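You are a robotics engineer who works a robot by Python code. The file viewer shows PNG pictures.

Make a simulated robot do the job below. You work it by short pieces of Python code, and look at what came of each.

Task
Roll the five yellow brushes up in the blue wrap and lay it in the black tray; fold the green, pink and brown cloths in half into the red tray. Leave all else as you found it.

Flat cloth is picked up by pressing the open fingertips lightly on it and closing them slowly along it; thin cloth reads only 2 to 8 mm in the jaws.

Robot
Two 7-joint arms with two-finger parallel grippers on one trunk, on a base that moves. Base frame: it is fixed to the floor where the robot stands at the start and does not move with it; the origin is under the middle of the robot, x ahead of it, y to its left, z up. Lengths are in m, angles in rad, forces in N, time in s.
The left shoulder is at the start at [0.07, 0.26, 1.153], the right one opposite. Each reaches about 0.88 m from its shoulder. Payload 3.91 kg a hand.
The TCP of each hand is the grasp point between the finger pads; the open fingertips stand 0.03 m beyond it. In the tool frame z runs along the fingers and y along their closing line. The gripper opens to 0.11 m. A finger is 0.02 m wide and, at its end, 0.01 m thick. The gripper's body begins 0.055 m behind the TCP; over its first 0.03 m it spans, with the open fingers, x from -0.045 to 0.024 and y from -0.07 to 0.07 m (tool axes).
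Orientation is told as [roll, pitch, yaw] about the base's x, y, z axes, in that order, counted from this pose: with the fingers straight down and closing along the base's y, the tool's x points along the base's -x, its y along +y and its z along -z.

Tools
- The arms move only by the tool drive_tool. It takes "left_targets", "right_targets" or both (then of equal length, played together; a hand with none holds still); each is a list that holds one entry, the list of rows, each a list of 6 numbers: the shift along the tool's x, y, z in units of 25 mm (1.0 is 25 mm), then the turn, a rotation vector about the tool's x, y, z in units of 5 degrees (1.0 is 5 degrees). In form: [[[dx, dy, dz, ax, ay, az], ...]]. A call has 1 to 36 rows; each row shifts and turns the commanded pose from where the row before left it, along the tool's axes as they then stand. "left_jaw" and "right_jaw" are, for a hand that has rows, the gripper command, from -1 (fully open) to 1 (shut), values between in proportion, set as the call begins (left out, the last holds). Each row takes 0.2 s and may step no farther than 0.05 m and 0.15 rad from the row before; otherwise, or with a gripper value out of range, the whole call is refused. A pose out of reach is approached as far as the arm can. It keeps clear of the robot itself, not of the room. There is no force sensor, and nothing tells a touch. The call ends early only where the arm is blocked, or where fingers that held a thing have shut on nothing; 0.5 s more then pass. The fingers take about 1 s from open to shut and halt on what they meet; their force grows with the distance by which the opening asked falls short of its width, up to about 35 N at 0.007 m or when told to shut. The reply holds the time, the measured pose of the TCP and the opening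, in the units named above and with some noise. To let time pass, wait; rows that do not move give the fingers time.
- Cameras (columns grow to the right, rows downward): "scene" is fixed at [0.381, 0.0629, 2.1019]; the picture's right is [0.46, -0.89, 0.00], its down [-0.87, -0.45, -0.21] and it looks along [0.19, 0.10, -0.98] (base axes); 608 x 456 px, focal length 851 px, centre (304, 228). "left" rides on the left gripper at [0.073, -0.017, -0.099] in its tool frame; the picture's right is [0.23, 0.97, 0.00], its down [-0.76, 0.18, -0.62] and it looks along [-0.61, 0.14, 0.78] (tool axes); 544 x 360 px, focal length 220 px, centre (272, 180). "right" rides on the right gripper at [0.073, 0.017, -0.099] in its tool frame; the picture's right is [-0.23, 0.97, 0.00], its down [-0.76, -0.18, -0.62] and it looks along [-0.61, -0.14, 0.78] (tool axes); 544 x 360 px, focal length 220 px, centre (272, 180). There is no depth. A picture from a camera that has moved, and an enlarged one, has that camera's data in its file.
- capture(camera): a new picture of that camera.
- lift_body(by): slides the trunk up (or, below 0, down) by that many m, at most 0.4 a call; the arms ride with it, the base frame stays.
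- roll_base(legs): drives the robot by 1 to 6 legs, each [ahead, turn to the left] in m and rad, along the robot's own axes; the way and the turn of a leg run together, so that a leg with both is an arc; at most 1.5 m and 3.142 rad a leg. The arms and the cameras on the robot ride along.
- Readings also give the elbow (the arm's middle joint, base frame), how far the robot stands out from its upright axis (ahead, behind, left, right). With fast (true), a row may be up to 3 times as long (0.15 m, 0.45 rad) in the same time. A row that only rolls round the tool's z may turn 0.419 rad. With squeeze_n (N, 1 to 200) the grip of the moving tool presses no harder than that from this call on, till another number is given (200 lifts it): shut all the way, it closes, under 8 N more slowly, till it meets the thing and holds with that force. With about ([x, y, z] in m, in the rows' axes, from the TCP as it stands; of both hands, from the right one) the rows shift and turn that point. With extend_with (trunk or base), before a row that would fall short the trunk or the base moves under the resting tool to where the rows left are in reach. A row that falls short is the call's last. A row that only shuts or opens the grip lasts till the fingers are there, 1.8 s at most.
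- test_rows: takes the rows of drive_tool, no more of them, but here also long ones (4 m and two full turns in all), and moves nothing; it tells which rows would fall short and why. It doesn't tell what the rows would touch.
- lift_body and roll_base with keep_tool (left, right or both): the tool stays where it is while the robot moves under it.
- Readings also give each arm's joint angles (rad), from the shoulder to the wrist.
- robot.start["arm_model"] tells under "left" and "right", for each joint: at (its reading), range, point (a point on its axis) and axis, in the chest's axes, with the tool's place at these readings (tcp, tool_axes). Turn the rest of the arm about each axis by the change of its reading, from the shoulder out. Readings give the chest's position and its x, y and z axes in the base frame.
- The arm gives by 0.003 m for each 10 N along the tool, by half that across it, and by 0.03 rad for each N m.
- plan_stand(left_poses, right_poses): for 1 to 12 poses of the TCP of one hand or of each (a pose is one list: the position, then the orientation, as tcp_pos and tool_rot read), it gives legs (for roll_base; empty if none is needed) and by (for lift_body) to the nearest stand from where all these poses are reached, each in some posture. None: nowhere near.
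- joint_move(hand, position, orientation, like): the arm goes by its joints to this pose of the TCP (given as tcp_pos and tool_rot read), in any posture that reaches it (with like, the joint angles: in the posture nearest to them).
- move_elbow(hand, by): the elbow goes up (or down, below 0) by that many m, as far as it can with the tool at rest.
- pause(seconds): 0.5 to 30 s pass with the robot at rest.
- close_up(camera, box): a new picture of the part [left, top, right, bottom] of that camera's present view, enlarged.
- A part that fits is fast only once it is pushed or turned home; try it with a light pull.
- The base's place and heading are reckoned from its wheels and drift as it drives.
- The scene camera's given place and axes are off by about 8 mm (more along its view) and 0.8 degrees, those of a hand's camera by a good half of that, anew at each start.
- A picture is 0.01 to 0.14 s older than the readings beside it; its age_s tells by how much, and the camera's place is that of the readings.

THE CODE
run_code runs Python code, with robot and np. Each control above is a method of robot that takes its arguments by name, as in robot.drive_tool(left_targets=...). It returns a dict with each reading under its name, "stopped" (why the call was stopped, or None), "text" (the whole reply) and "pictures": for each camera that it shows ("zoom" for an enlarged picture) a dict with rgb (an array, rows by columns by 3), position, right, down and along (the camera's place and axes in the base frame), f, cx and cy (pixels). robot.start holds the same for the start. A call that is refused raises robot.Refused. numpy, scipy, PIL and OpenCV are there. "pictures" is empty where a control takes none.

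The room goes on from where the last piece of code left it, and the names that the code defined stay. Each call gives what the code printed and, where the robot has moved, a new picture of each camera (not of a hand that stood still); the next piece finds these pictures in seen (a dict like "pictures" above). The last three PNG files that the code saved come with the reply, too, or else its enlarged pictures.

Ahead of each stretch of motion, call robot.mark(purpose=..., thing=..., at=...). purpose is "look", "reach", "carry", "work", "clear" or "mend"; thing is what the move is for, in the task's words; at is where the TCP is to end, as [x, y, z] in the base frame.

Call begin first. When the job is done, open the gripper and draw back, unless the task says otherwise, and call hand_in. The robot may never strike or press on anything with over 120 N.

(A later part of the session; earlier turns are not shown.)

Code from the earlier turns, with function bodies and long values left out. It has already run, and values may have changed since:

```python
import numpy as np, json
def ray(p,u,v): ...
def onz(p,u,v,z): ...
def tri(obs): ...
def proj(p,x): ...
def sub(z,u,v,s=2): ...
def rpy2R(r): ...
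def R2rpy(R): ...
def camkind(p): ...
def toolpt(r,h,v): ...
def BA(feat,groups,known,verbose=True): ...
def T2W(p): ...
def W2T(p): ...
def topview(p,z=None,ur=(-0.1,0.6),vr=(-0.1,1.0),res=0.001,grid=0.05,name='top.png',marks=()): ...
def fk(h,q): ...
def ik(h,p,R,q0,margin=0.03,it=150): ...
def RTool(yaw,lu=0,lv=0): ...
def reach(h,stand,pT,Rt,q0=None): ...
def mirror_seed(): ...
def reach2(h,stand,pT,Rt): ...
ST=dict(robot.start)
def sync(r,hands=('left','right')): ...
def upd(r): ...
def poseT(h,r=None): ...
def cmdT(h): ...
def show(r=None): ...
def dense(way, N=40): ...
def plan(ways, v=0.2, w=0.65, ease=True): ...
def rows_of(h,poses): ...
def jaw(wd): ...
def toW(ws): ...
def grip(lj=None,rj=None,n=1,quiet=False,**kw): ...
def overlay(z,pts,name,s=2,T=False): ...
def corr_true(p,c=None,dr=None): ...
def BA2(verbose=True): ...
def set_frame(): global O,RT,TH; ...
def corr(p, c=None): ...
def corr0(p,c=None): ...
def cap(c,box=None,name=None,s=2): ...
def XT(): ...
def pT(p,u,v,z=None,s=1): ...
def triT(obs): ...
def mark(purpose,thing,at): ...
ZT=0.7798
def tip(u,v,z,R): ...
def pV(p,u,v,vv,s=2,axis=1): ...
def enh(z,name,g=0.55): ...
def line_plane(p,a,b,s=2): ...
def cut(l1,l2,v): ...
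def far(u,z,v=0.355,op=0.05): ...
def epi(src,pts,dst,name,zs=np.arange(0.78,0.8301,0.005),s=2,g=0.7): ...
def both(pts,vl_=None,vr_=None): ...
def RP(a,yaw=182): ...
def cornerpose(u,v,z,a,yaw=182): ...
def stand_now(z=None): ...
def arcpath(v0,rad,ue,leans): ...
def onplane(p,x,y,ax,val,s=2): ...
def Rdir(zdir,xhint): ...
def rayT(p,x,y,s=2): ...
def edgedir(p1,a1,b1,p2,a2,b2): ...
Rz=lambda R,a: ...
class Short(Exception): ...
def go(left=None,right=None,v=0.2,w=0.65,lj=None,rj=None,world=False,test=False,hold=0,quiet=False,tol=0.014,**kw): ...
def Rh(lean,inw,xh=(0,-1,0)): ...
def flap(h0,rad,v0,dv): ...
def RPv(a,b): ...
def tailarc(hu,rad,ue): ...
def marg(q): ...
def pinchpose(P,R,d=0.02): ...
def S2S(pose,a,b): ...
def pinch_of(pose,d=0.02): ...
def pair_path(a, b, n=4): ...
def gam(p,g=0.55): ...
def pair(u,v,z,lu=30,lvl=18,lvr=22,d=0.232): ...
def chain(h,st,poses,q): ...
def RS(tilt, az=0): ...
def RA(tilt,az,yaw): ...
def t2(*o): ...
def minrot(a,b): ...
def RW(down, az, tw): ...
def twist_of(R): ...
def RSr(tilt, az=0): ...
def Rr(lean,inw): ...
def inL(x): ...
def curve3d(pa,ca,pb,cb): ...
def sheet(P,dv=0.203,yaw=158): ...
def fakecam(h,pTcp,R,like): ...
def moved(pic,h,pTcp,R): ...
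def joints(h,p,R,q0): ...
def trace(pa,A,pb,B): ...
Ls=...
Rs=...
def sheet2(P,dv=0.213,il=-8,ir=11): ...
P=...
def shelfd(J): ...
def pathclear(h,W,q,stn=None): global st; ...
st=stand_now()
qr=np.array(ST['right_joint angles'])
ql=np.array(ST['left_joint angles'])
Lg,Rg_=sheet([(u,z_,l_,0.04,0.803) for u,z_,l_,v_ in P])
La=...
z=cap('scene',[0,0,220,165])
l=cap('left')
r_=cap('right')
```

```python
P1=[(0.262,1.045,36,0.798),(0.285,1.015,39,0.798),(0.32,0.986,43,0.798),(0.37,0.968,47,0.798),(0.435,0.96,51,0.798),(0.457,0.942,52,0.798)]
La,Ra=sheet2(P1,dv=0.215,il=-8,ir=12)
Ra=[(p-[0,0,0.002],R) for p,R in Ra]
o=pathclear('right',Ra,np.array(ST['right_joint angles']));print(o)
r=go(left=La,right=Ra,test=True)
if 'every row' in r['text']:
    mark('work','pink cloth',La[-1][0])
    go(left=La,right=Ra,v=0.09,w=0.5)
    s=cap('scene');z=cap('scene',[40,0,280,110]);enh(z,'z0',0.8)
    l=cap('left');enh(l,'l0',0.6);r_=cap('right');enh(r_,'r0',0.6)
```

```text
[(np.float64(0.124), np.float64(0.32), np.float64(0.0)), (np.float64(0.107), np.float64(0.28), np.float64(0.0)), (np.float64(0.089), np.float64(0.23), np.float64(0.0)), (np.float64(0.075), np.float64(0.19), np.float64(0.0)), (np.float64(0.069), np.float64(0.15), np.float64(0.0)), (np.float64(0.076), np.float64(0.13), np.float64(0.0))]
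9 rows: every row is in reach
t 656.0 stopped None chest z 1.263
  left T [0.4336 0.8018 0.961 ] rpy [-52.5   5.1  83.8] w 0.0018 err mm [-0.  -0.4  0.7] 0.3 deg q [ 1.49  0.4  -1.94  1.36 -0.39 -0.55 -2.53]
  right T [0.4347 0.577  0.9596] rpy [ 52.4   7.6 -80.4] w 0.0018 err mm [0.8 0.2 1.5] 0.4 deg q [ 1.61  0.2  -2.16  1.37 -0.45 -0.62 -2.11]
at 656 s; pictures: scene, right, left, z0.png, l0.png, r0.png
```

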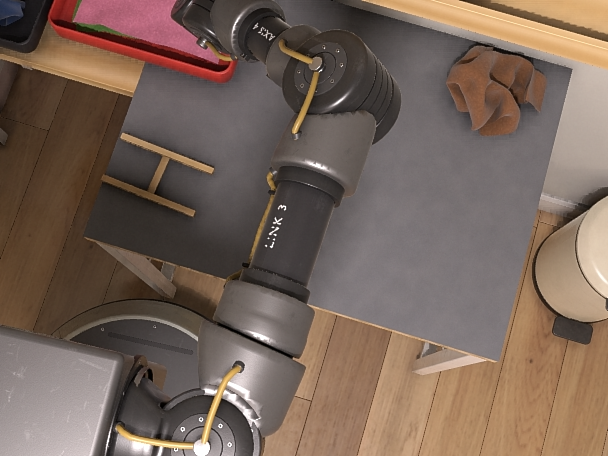

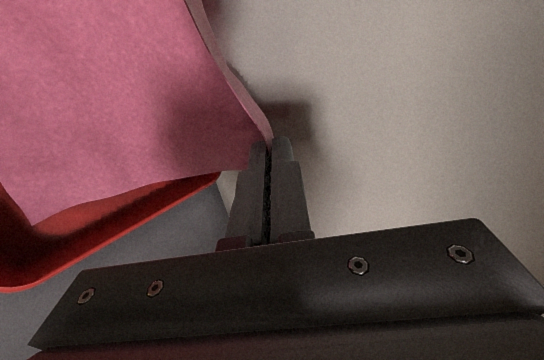

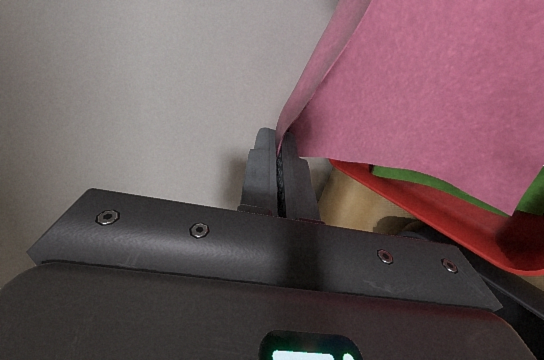

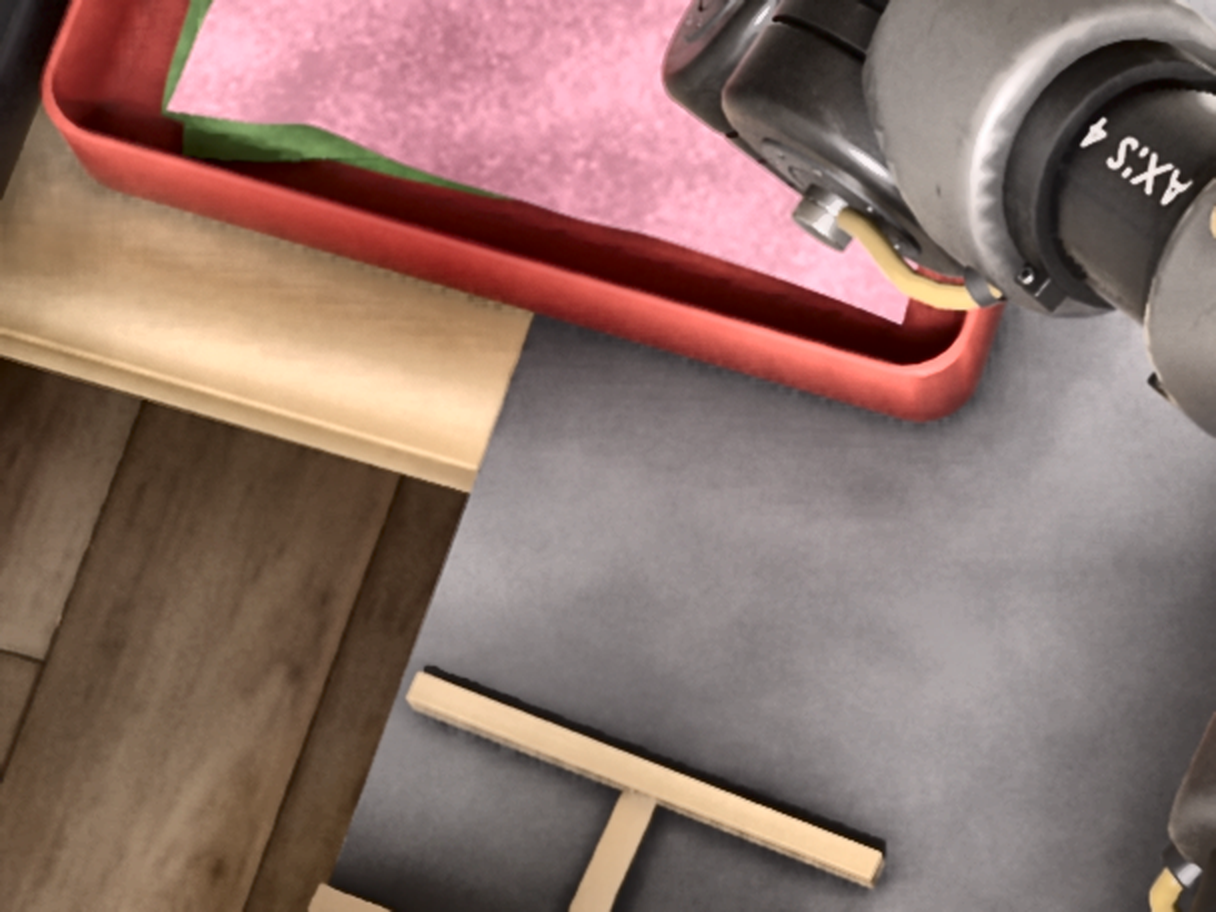

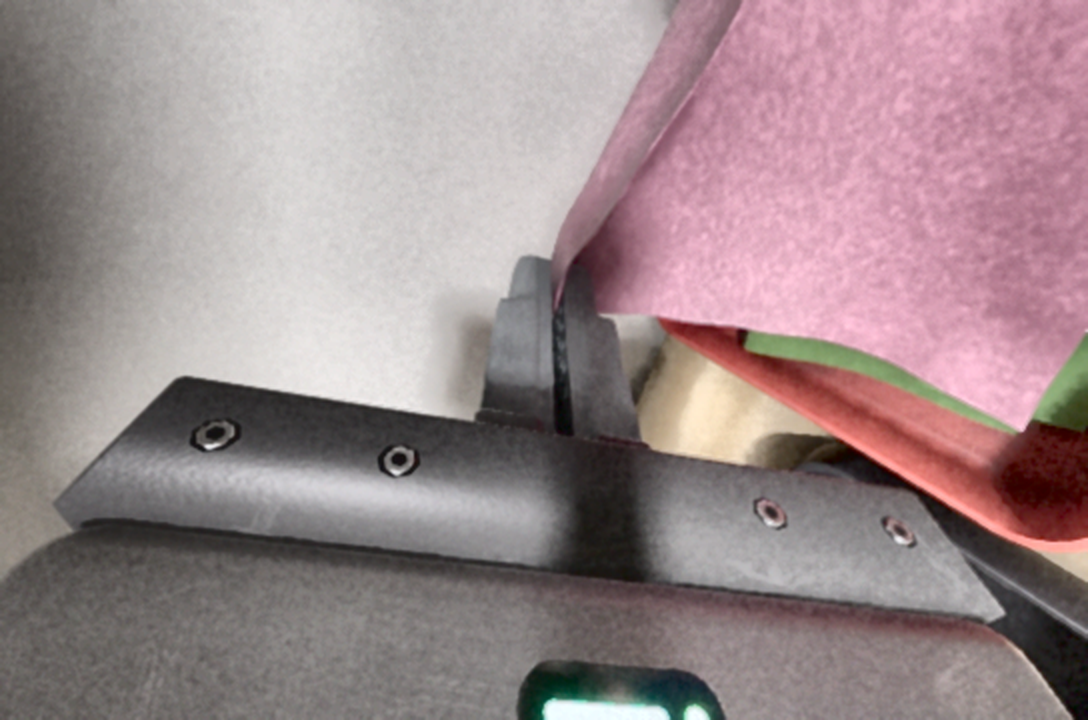

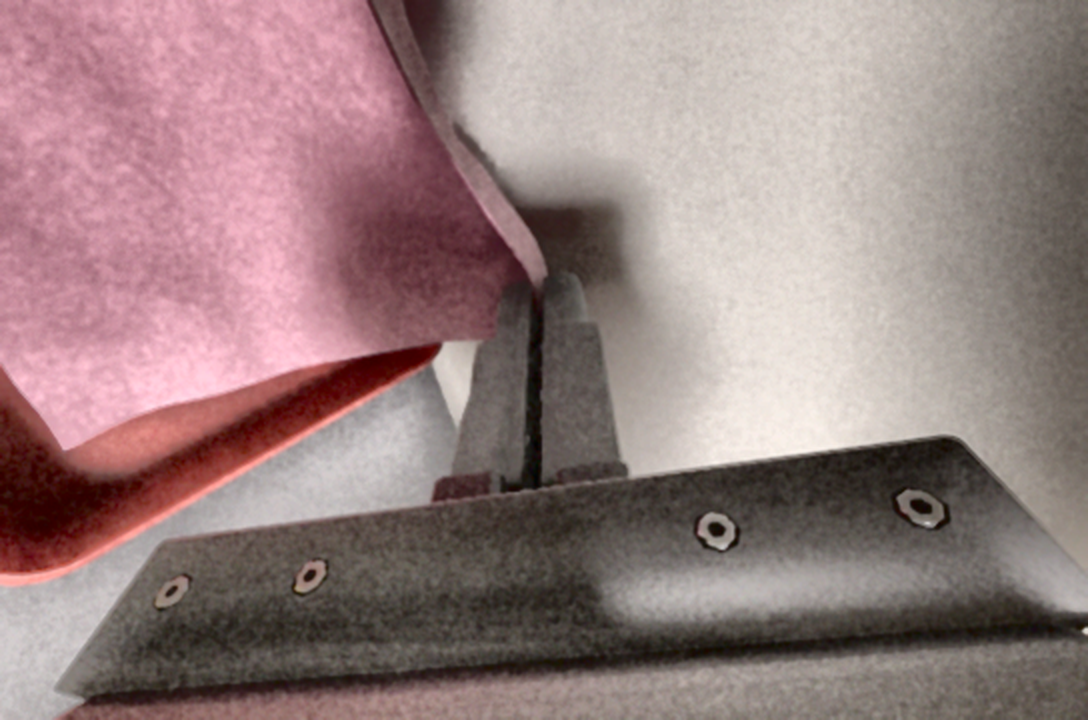

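```python
BL=t2((z,166,110),(l,1022,432));BR=t2((z,902,324),(r_,64,450));print(BL,BR)
print('green corner',t2((z,184,156),(l,1088,428)), onplane(z,184,156,2,0.787))
print(onplane(z,166,110,2,0.795),onplane(z,902,324,2,0.786))
```

```text
(array([0.3316, 0.8124, 0.7938]), array([0.0012, 0.0012])) (array([0.3315, 0.5625, 0.7871]), array([0.0024, 0.0024]))
green corner (array([0.3191, 0.8019, 0.7915]), array([0.0008, 0.0008])) [0.3208 0.8029 0.787 ]
[0.3314 0.8107 0.795 ] [0.3335 0.5611 0.786 ]
at 656 s; pictures: none, as the robot has not moved
```

```python
P2=[(0.452,0.91,49,0.799),(0.417,0.875,41,0.799),(0.378,0.838,32,0.80),(0.357,0.811,27,0.80)]
La,Ra=sheet2(P2,dv=0.219,il=-7,ir=10)
Ra=[(p-[0,0,d_],R) for (p,R),d_ in zip(Ra,(0.002,0.003,0.005,0.007))]
r=go(left=La,right=Ra,test=True)
if 'every row' in r['text']:
    mark('work','pink cloth',La[-1][0])
    go(left=La,right=Ra,v=0.08,w=0.5)
    s=cap('scene');z=cap('scene',[40,0,280,110]);enh(z,'z0',0.8)
    l=cap('left');enh(l,'l0',0.6);r_=cap('right');enh(r_,'r0',0.6)
```

```text
6 rows: every row is in reach
t 659.2 stopped None chest z 1.263
  left T [0.3434 0.8028 0.8379] rpy [-27.1   6.2  86.9] w 0.0018 err mm [-0.1 -0.9  0.4] 0.1 deg q [ 1.37  0.36 -1.92  1.31 -0.7  -0.34 -2.37]
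  right T [0.3445 0.5757 0.8317] rpy [ 27.3   8.9 -85.5] w 0.0018 err mm [ 1.  -0.   1.4] 0.1 deg q [ 1.44  0.16 -2.1   1.3  -0.67 -0.37 -1.99]
at 659 s; pictures: scene, right, left, z0.png, l0.png, r0.png
```

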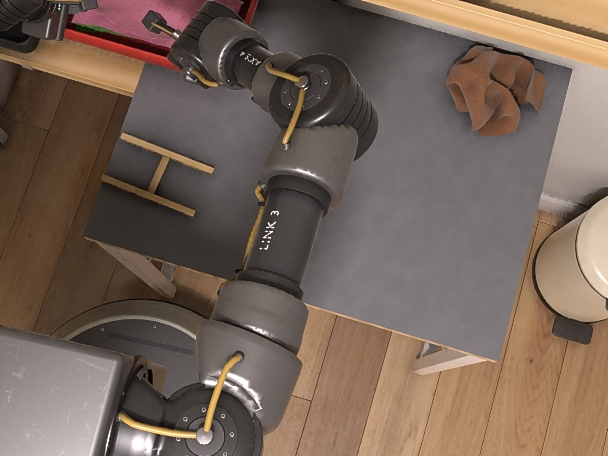

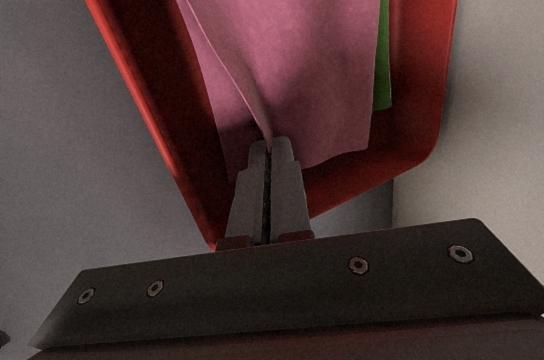

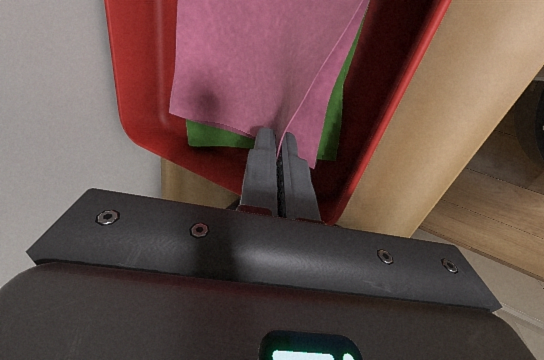

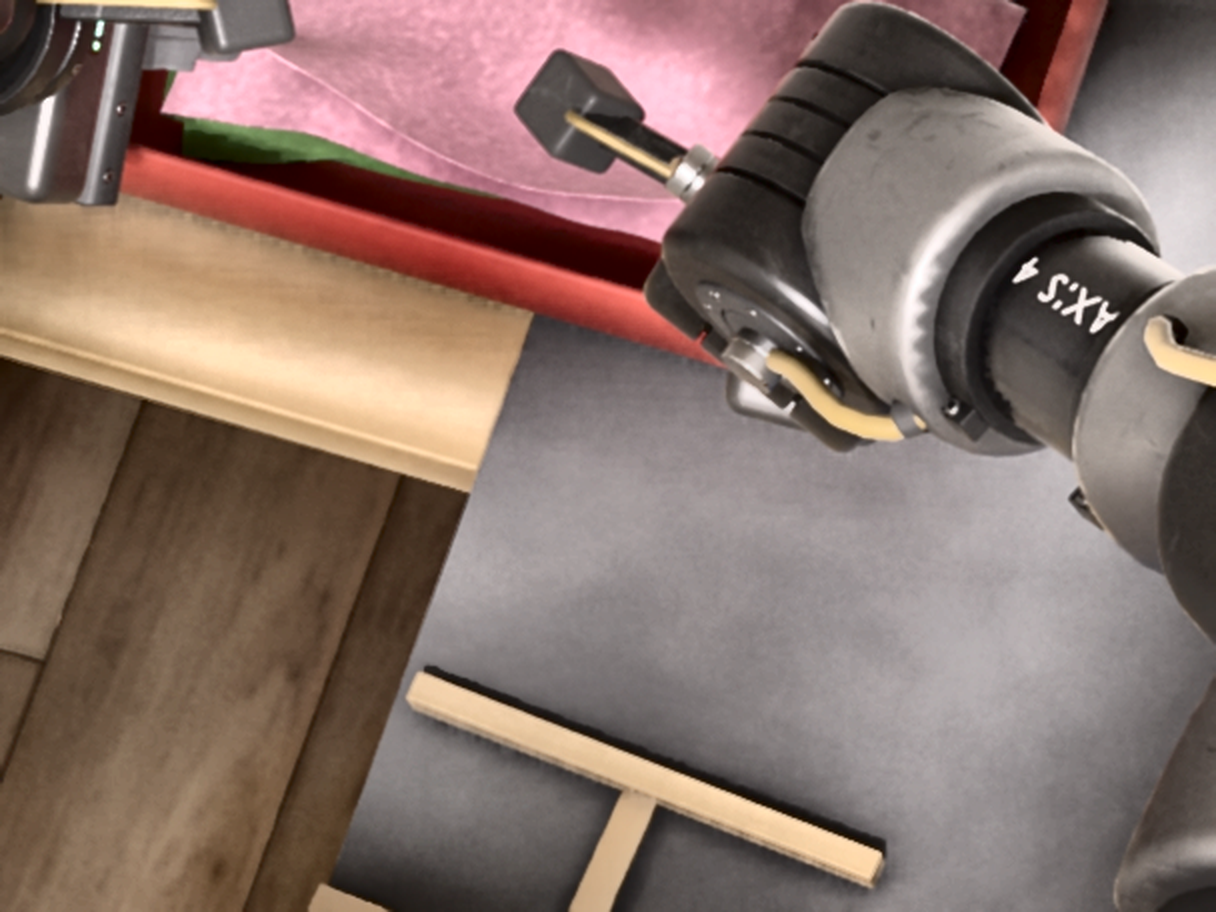

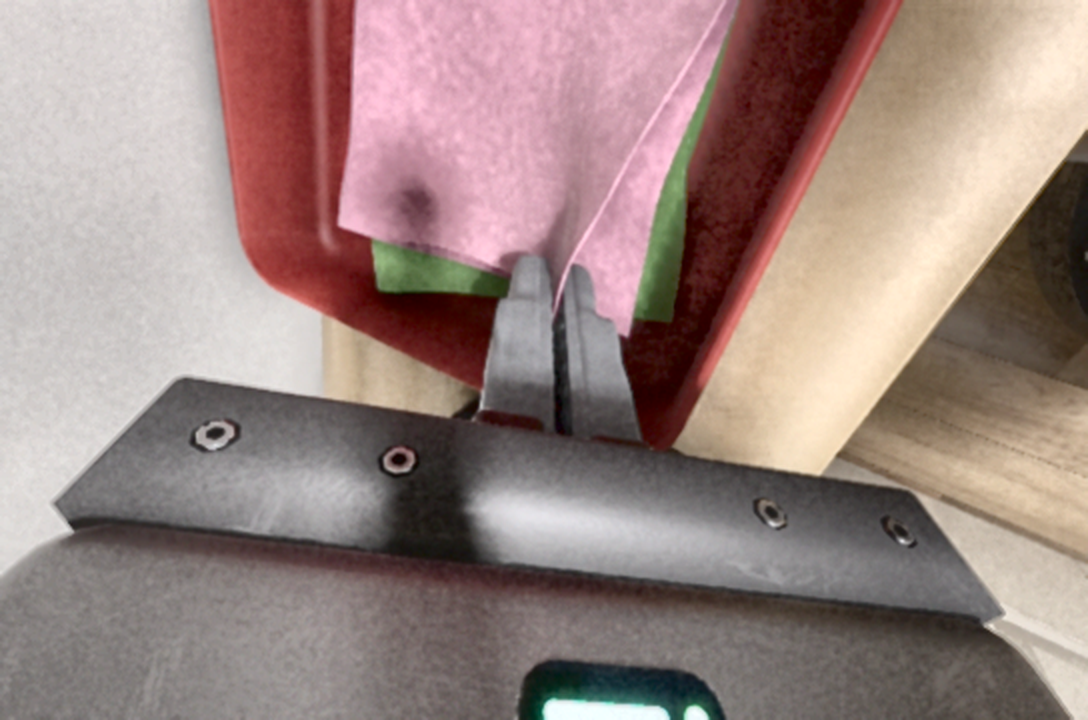

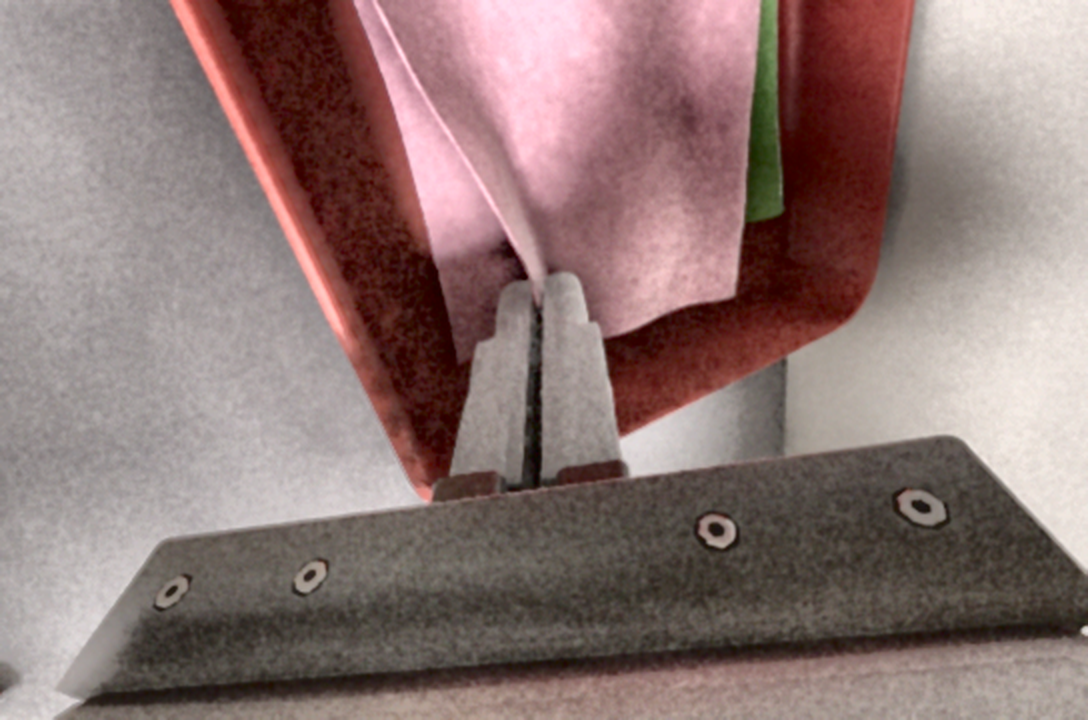

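```python
for zz in (0.792,0.798,0.804):
    print(zz,'fold L',onplane(l,340,226,2,zz),'fold R',onplane(r_,735,296,2,zz),'BL',onplane(l,628,336,2,zz),'BR',onplane(r_,457,362,2,zz))
print(t2((z,1025,10),(r_,735,296)))
print('top edge mid',onplane(z,500,183,2,0.803),onplane(z,400,137,2,0.803),onplane(z,620,196,2,0.803),'bottom',onplane(z,520,203,2,0.794))
```

```text
0.792 fold L [0.4677 0.8174 0.792 ] fold R [0.4486 0.5483 0.792 ] BL [0.3295 0.8141 0.792 ] BR [0.3267 0.5681 0.792 ]
0.798 fold L [0.4614 0.8146 0.798 ] fold R [0.4427 0.5519 0.798 ] BL [0.3288 0.8114 0.798 ] BR [0.3262 0.5709 0.798 ]
0.804 fold L [0.4551 0.8118 0.804 ] fold R [0.4369 0.5556 0.804 ] BL [0.328  0.8087 0.804 ] BR [0.3256 0.5736 0.804 ]
(array([0.4432, 0.5526, 0.7988]), array([0.001, 0.001]))
top edge mid [0.3358 0.6961 0.803 ] [0.3415 0.7321 0.803 ] [0.3427 0.6577 0.803 ] bottom [0.3345 0.6905 0.794 ]
at 659 s; pictures: none, as the robot has not moved
```

```python
pl,Rl=cmdT('left');pr,Rr_c=cmdT('right')
Lw=[(pl-0.035*Rl[:,2]+[-0.004,0,0],Rl),tip(0.315,0.795,0.93,Rh(22,-14))]
Rw=[(pr-0.035*Rr_c[:,2]+[-0.002,0,0],Rr_c),tip(0.315,0.57,0.93,Rr(22,16))]
mark('clear','pink cloth',Rw[-1][0])
grip(lj=0.02,rj=0.02,n=3,squeeze_n=200,quiet=True)
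go(left=Lw,right=Rw,v=[0.06,0.15])
s=cap('scene');z=cap('scene',[40,0,280,110]);enh(z,'z0',0.8)
l=cap('left');enh(l,'l0',0.6);r_=cap('right');enh(r_,'r0',0.6)
```

```text
t 662.4 stopped None chest z 1.265
  left T [0.3043 0.8017 0.9576] rpy [-22.6  13.   84.8] w 0.0198 err mm [ 0.2 -0.5  0.6] 0.1 deg q [ 1.58  0.51 -1.83  1.62 -0.9  -0.2  -2.2 ]
  right T [0.305  0.561  0.9583] rpy [ 23.   14.9 -83.9] w 0.0198 err mm [ 0.8 -0.7  1.6] 0.2 deg q [ 1.66  0.35 -1.98  1.68 -0.83 -0.28 -1.84]
at 662 s; pictures: scene, right, left, z0.png, l0.png, r0.png
```

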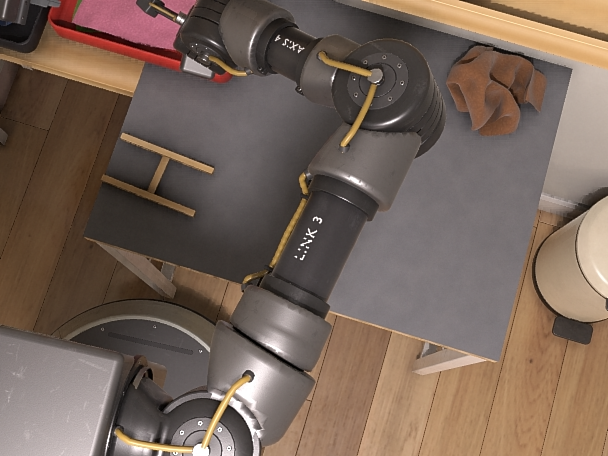

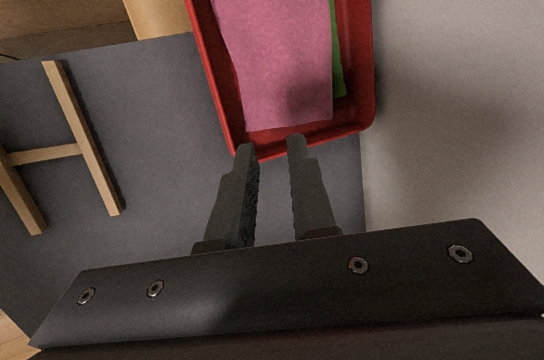

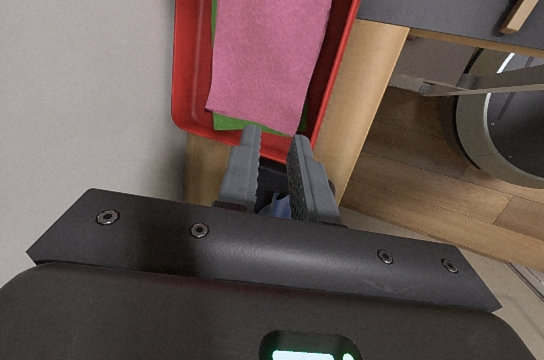

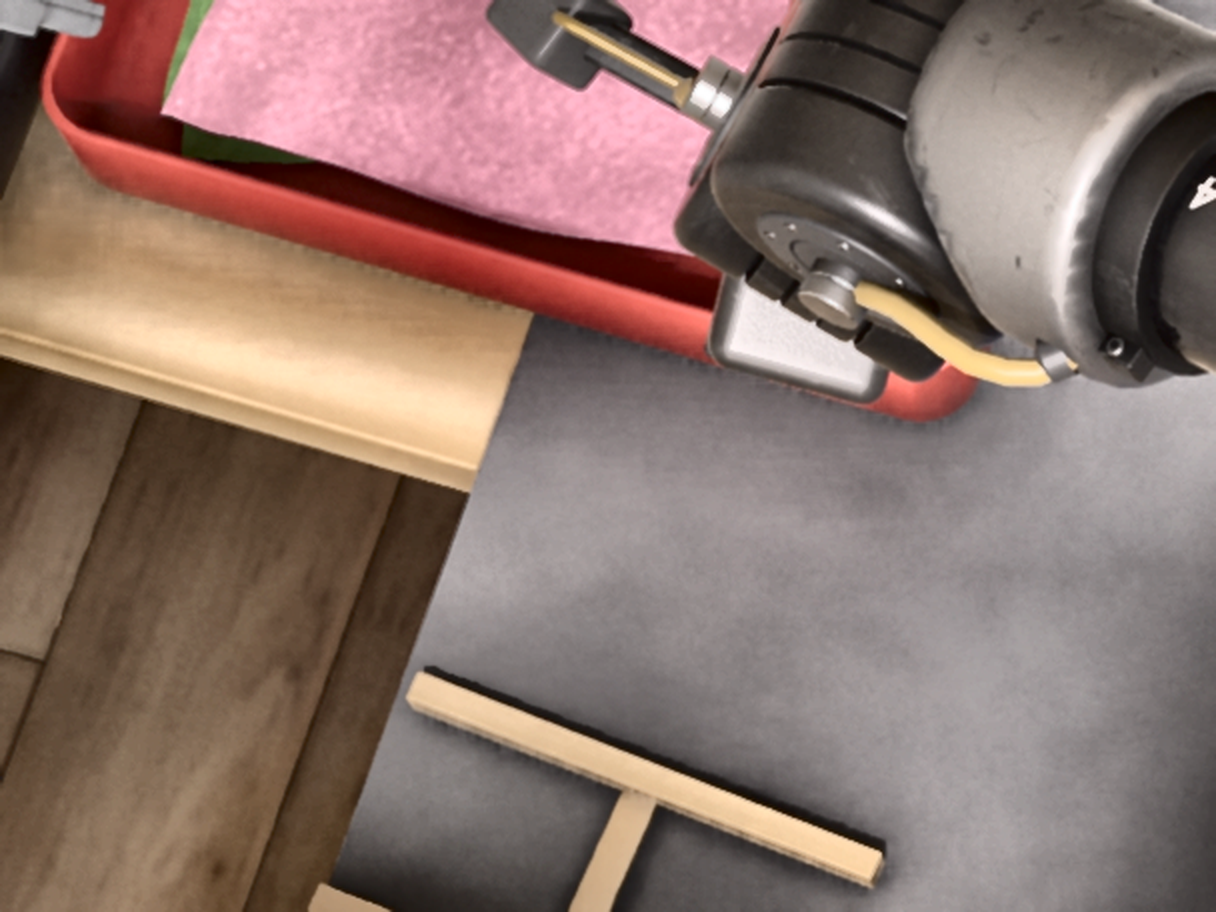

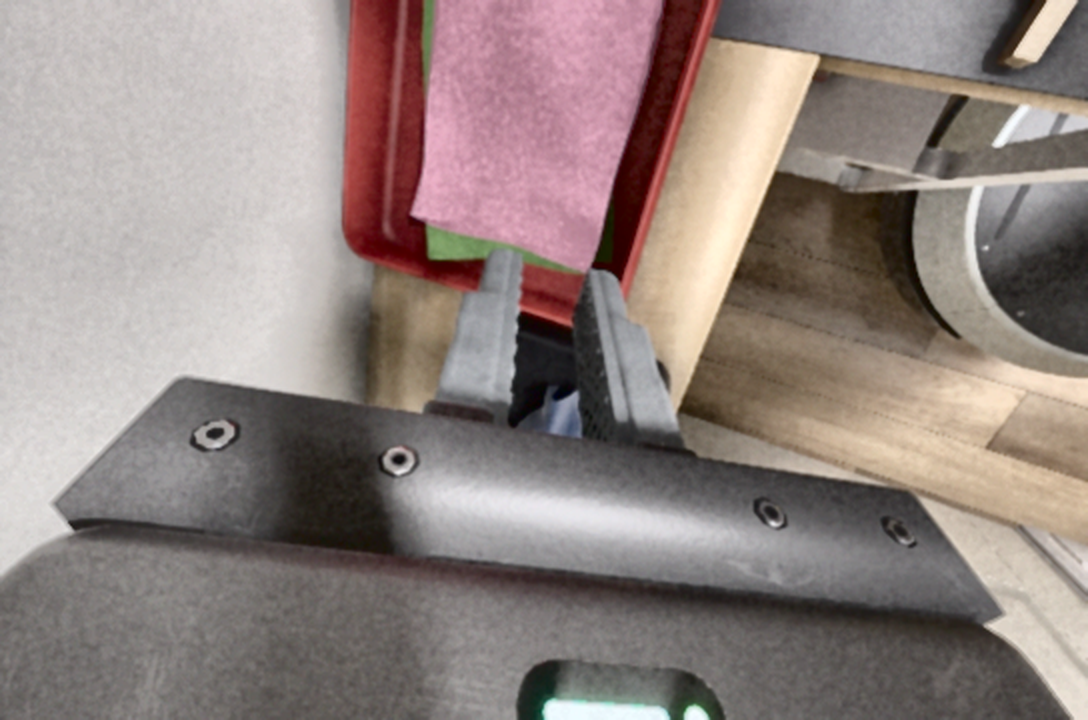

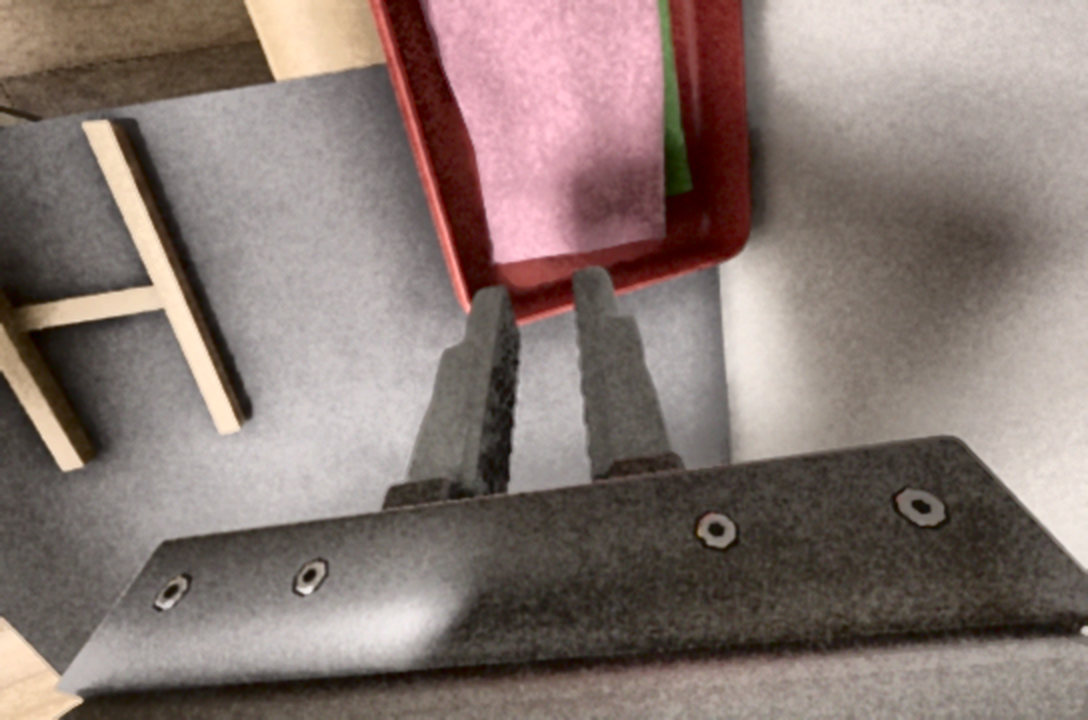

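```python
zb=cap('scene',[430,30,560,150]);enh(zb,'z0',0.55)
a=topview(gam(zb,0.55),z=ZT+0.01,ur=(0.3,0.52),vr=(0.0,0.23),res=0.00025,grid=0.02,name='top.png')
```

```text
at 662 s; pictures: z0.png, top.png
```

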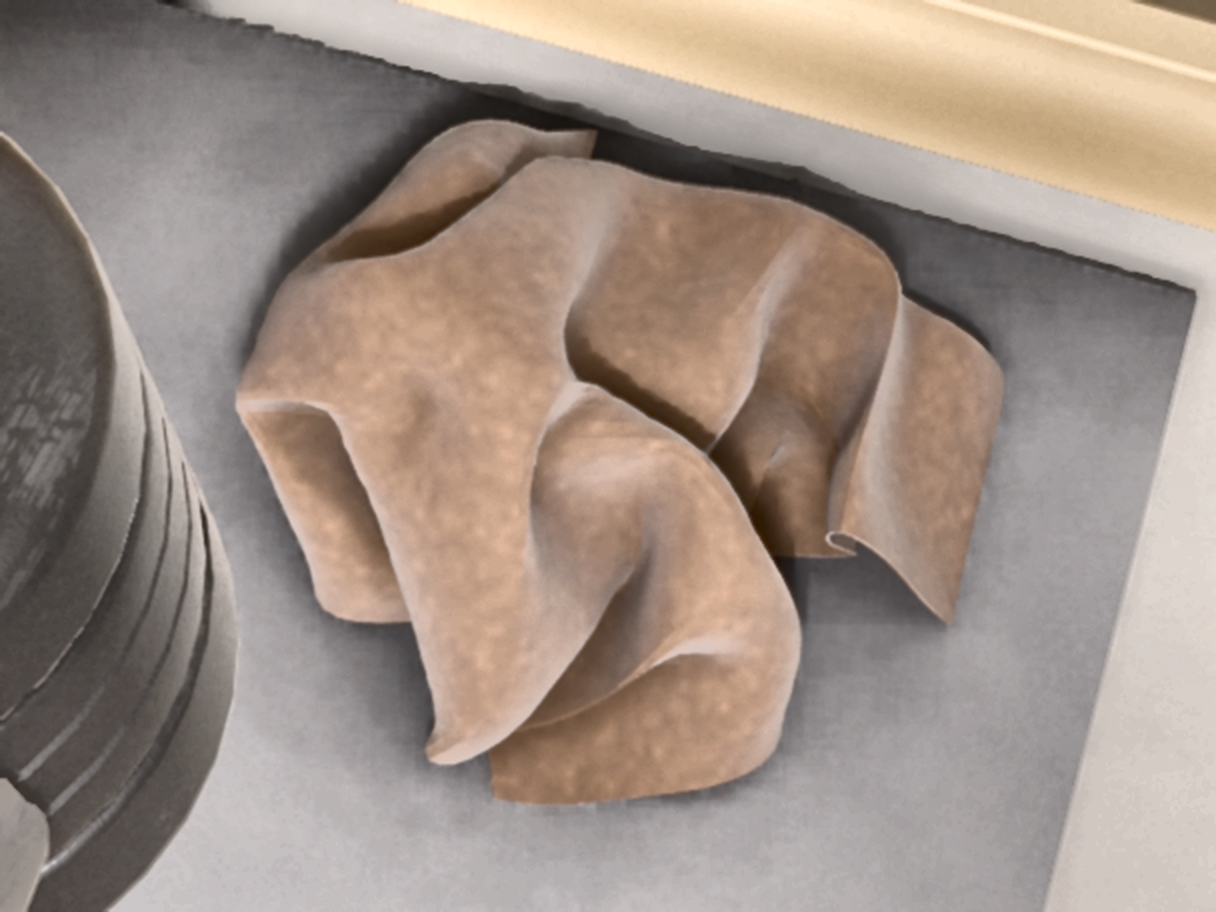

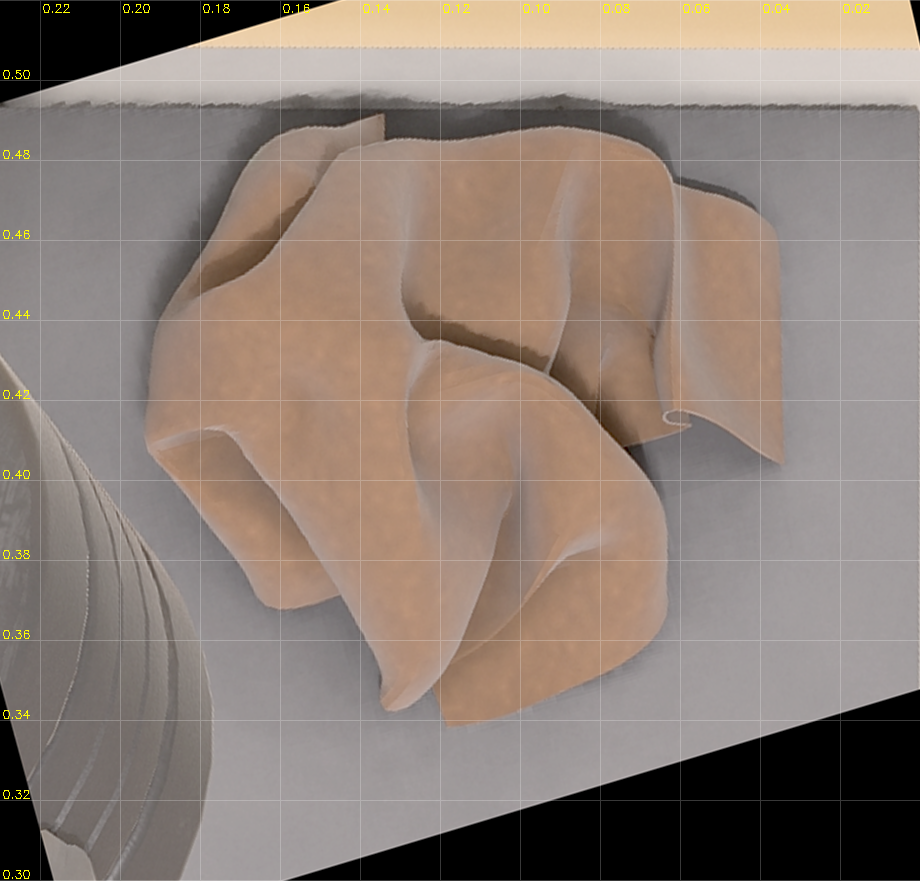

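```python
st=stand_now()
qr=np.array(ST['right_joint angles'])
Rw=[tip(0.32,0.40,0.945,RA(20,15,235)),tip(0.325,0.23,0.925,RA(20,-5,200)),tip(0.335,0.135,0.875,RA(20,-10,182))]
fin=[tip(0.362,0.128,0.79,RA(20,-10,182))]
q=qr
for p,R in Rw+fin:
    q,e,J=joints('right',p,R,q);print(np.round(q,2),'e %.4f m %.2f'%(e,marg(q)),'shelf %.3f'%shelfd(J),'elbow',np.round(J[3],2),'wrist',np.round(J[4],2))
r=go(right=Rw+fin,test=True)
```

```text
[ 1.71  0.63 -1.96  1.75 -1.04 -0.22 -1.36] e 0.0002 m 0.43 shelf 0.074 elbow [0.12 0.18 1.3 ] wrist [0.24 0.37 1.23]
[ 1.68  0.91 -1.98  1.66 -1.03 -0.24 -1.12] e 0.0000 m 0.44 shelf 0.098 elbow [0.06 0.09 1.28] wrist [0.24 0.23 1.21]
[ 1.56  0.99 -1.98  1.42 -0.88 -0.17 -1.1 ] e 0.0000 m 0.58 shelf 0.141 elbow [0.04 0.07 1.25] wrist [0.24 0.14 1.16]
[ 1.36  0.84 -2.01  1.11 -0.69 -0.07 -1.18] e 0.0000 m 0.56 shelf 0.191 elbow [0.07 0.11 1.2 ] wrist [0.26 0.14 1.07]
16 rows: every row is in reach
at 662 s; pictures: scene
```

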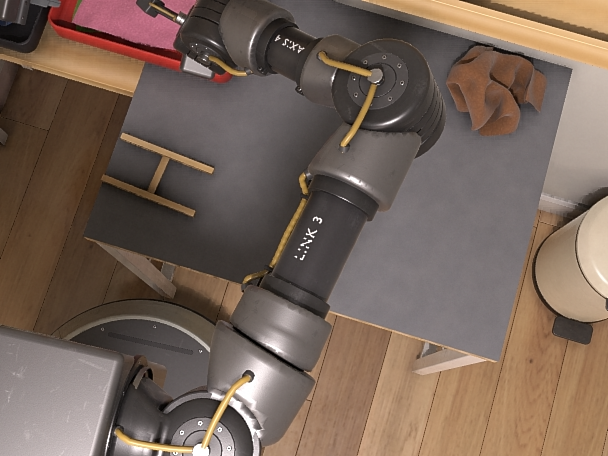

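```python
Rw=[tip(0.30,0.42,0.92,RA(20,15,238)),tip(0.31,0.24,0.90,RA(20,-5,202)),tip(0.325,0.13,0.865,RA(20,-10,182))]
mark('reach','brown cloth',fin[0][0])
go(right=Rw,v=0.22,rj=0.04)
r_=cap('right');enh(r_,'r0',0.6)
zr=cap('right',[170,0,400,170]);enh(zr,'z2',0.55)
```

```text
t 665.8 stopped None chest z 1.2654
  left T [0.304  0.8017 0.9573] rpy [-22.6  13.   84.6] w 0.0198 err mm [-0.1 -0.6  0.3] 0.1 deg q [ 1.58  0.51 -1.83  1.62 -0.9  -0.2  -2.2 ]
  right T [0.3154 0.1313 0.8944] rpy [   4.3   19.6 -177.5] w 0.0398 err mm [ 0.5 -0.5  1.2] 0.3 deg q [ 1.54  1.01 -1.99  1.44 -0.86 -0.18 -1.1 ]
at 666 s; pictures: scene, right, r0.png, z2.png
```

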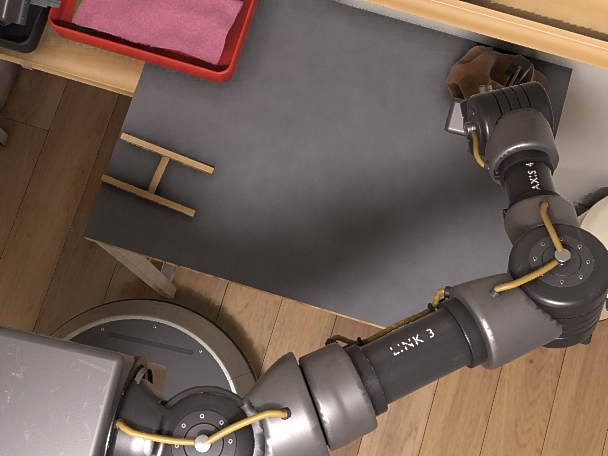

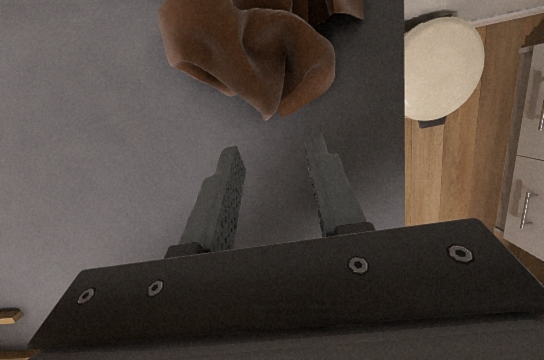

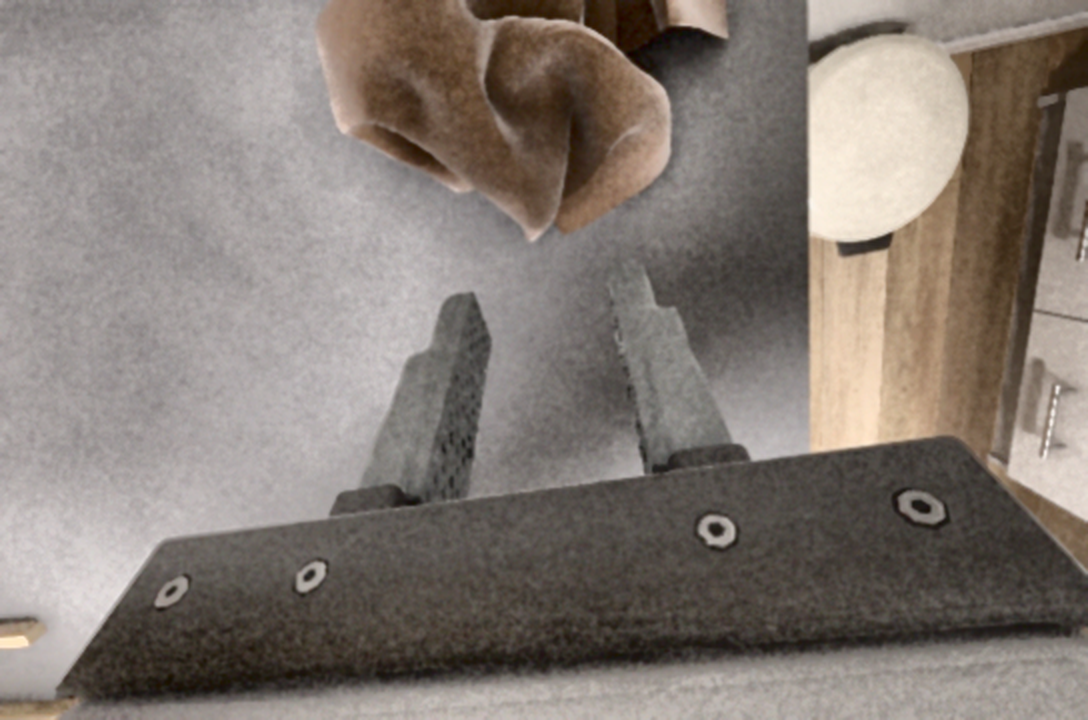

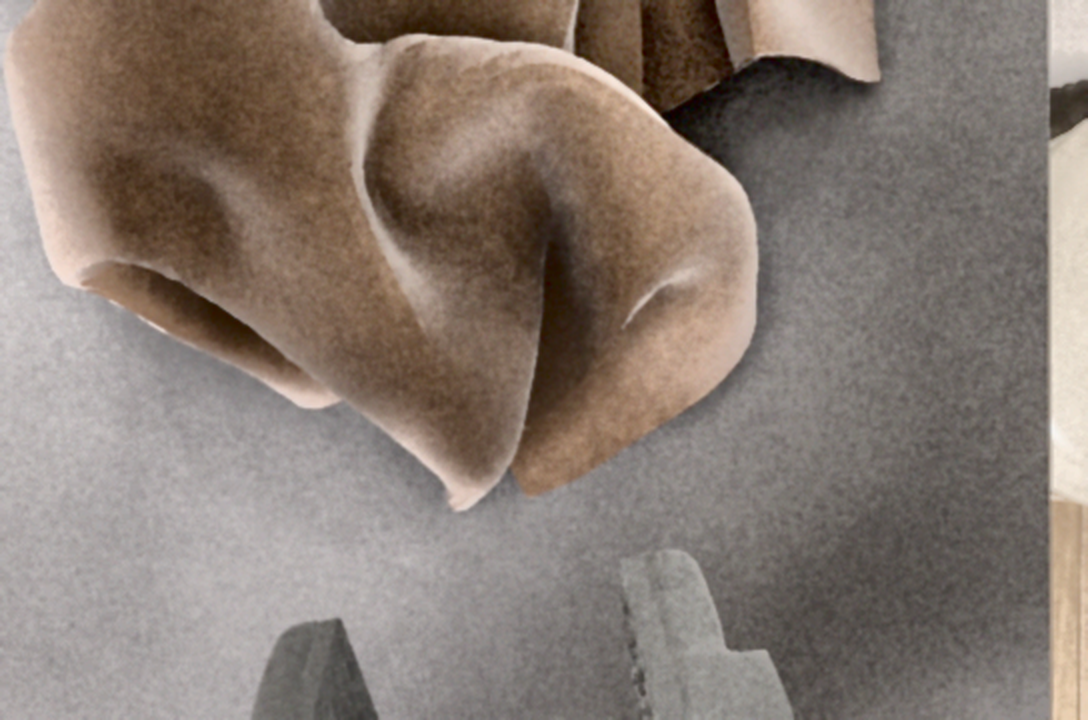

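```python
for nm,a,b in [('lobe tip',(436,762),(458,510)),('B',(494,797),(527,494)),('A',(950,624),(879,80)),('left notch',(243,410),(82,286)),('top',(582,383),(378,45)),('ridge',(534,490),(362,180)),('valley',(634,575),(548,255)),('r ridge',(690,652),(668,285)),('left fold',(330,410),(135,264)),('low left',(325,610),(305,405)),('A ridge',(838,535),(755,60))]:
    print(nm,t2((zb,)+a,(zr,)+b))
print('left edge');trace(zb,[(425,680),(408,600),(385,530),(355,465)],zr,[(447,490),(400,440),(340,398),(260,340),(190,285),(135,264)]);
print('right edge');trace(zb,[(480,752),(525,720),(560,675),(600,620)],zr,[(470,505),(505,475),(522,430),(535,370),(543,300),(548,250)]);
```

```text
lobe tip (array([0.3422, 0.1337, 0.7924]), array([0.0014, 0.0014]))
B (array([0.3423, 0.1182, 0.7807]), array([0.001, 0.001]))
A (array([0.4103, 0.0319, 0.7747]), array([0.0005, 0.0005]))
left notch (array([0.3961, 0.1934, 0.8164]), array([0.0001, 0.0001]))
top (array([0.411 , 0.1299, 0.8442]), array([0.0007, 0.0007]))
ridge (array([0.3953, 0.1346, 0.8293]), array([0.005, 0.005]))
valley (array([0.3839, 0.1073, 0.8185]), array([0.0016, 0.0016]))
r ridge (array([0.3768, 0.087 , 0.8036]), array([0.0013, 0.0013]))
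left fold (array([0.3938, 0.1772, 0.834 ]), array([0.0001, 0.0001]))
low left (array([0.3704, 0.1635, 0.7866]), array([0.0006, 0.0006]))
A ridge (array([0.4112, 0.0645, 0.8021]), array([0.0005, 0.0005]))
left edge
(425, 680) res 0.0001 [420. 461.] [0.3544 0.1402 0.8033]
(408, 600) res 0.0002 [357. 410.] [0.3659 0.1492 0.8146]
(385, 530) res 0.0003 [283. 357.] [0.3765 0.1588 0.8228]
(355, 465) res 0.0002 [210. 301.] [0.3874 0.1686 0.8255]
right edge
(480, 752) res 0.0001 [505. 475.] [0.3479 0.1235 0.7887]
(525, 720) res 0.0000 [532. 383.] [0.3667 0.1132 0.7652]
(560, 675) res 0.0000 [545. 282.] [0.392  0.1042 0.7318]
(600, 620) res 0.0008 [547. 264.] [0.389  0.1055 0.7767]
at 666 s; pictures: none, as the robot has not moved
```

```python
Rg=RA(20,-10,182)
Rw=[tip(0.346,0.134,0.825,Rg),tip(0.358,0.133,0.7905,Rg)]
mark('reach','brown cloth',Rw[-1][0])
go(right=Rw,v=[0.12,0.06],rj=0.038,quiet=True)
zr=cap('right',[180,60,360,230]);enh(zr,'z1',0.55)
grip(rj=0,n=6,squeeze_n=15)
zr=cap('right',[180,60,360,230]);enh(zr,'z2',0.55)
```

```text
t 670.5 stopped None chest z 1.2654
  left T [0.3038 0.8016 0.9574] rpy [-22.6  13.   84.6] w 0.0198 err mm [-0.3 -0.6  0.4] 0.1 deg q [ 1.58  0.51 -1.83  1.62 -0.9  -0.2  -2.2 ]
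  right T [0.3487 0.134  0.8201] rpy [   4.3   19.5 -177.1] w 0.0022 err mm [ 0.8 -0.8  1.4] 0.1 deg q [ 1.36  0.85 -1.99  1.14 -0.7  -0.09 -1.18]
at 671 s; pictures: scene, right, z1.png, z2.png
```

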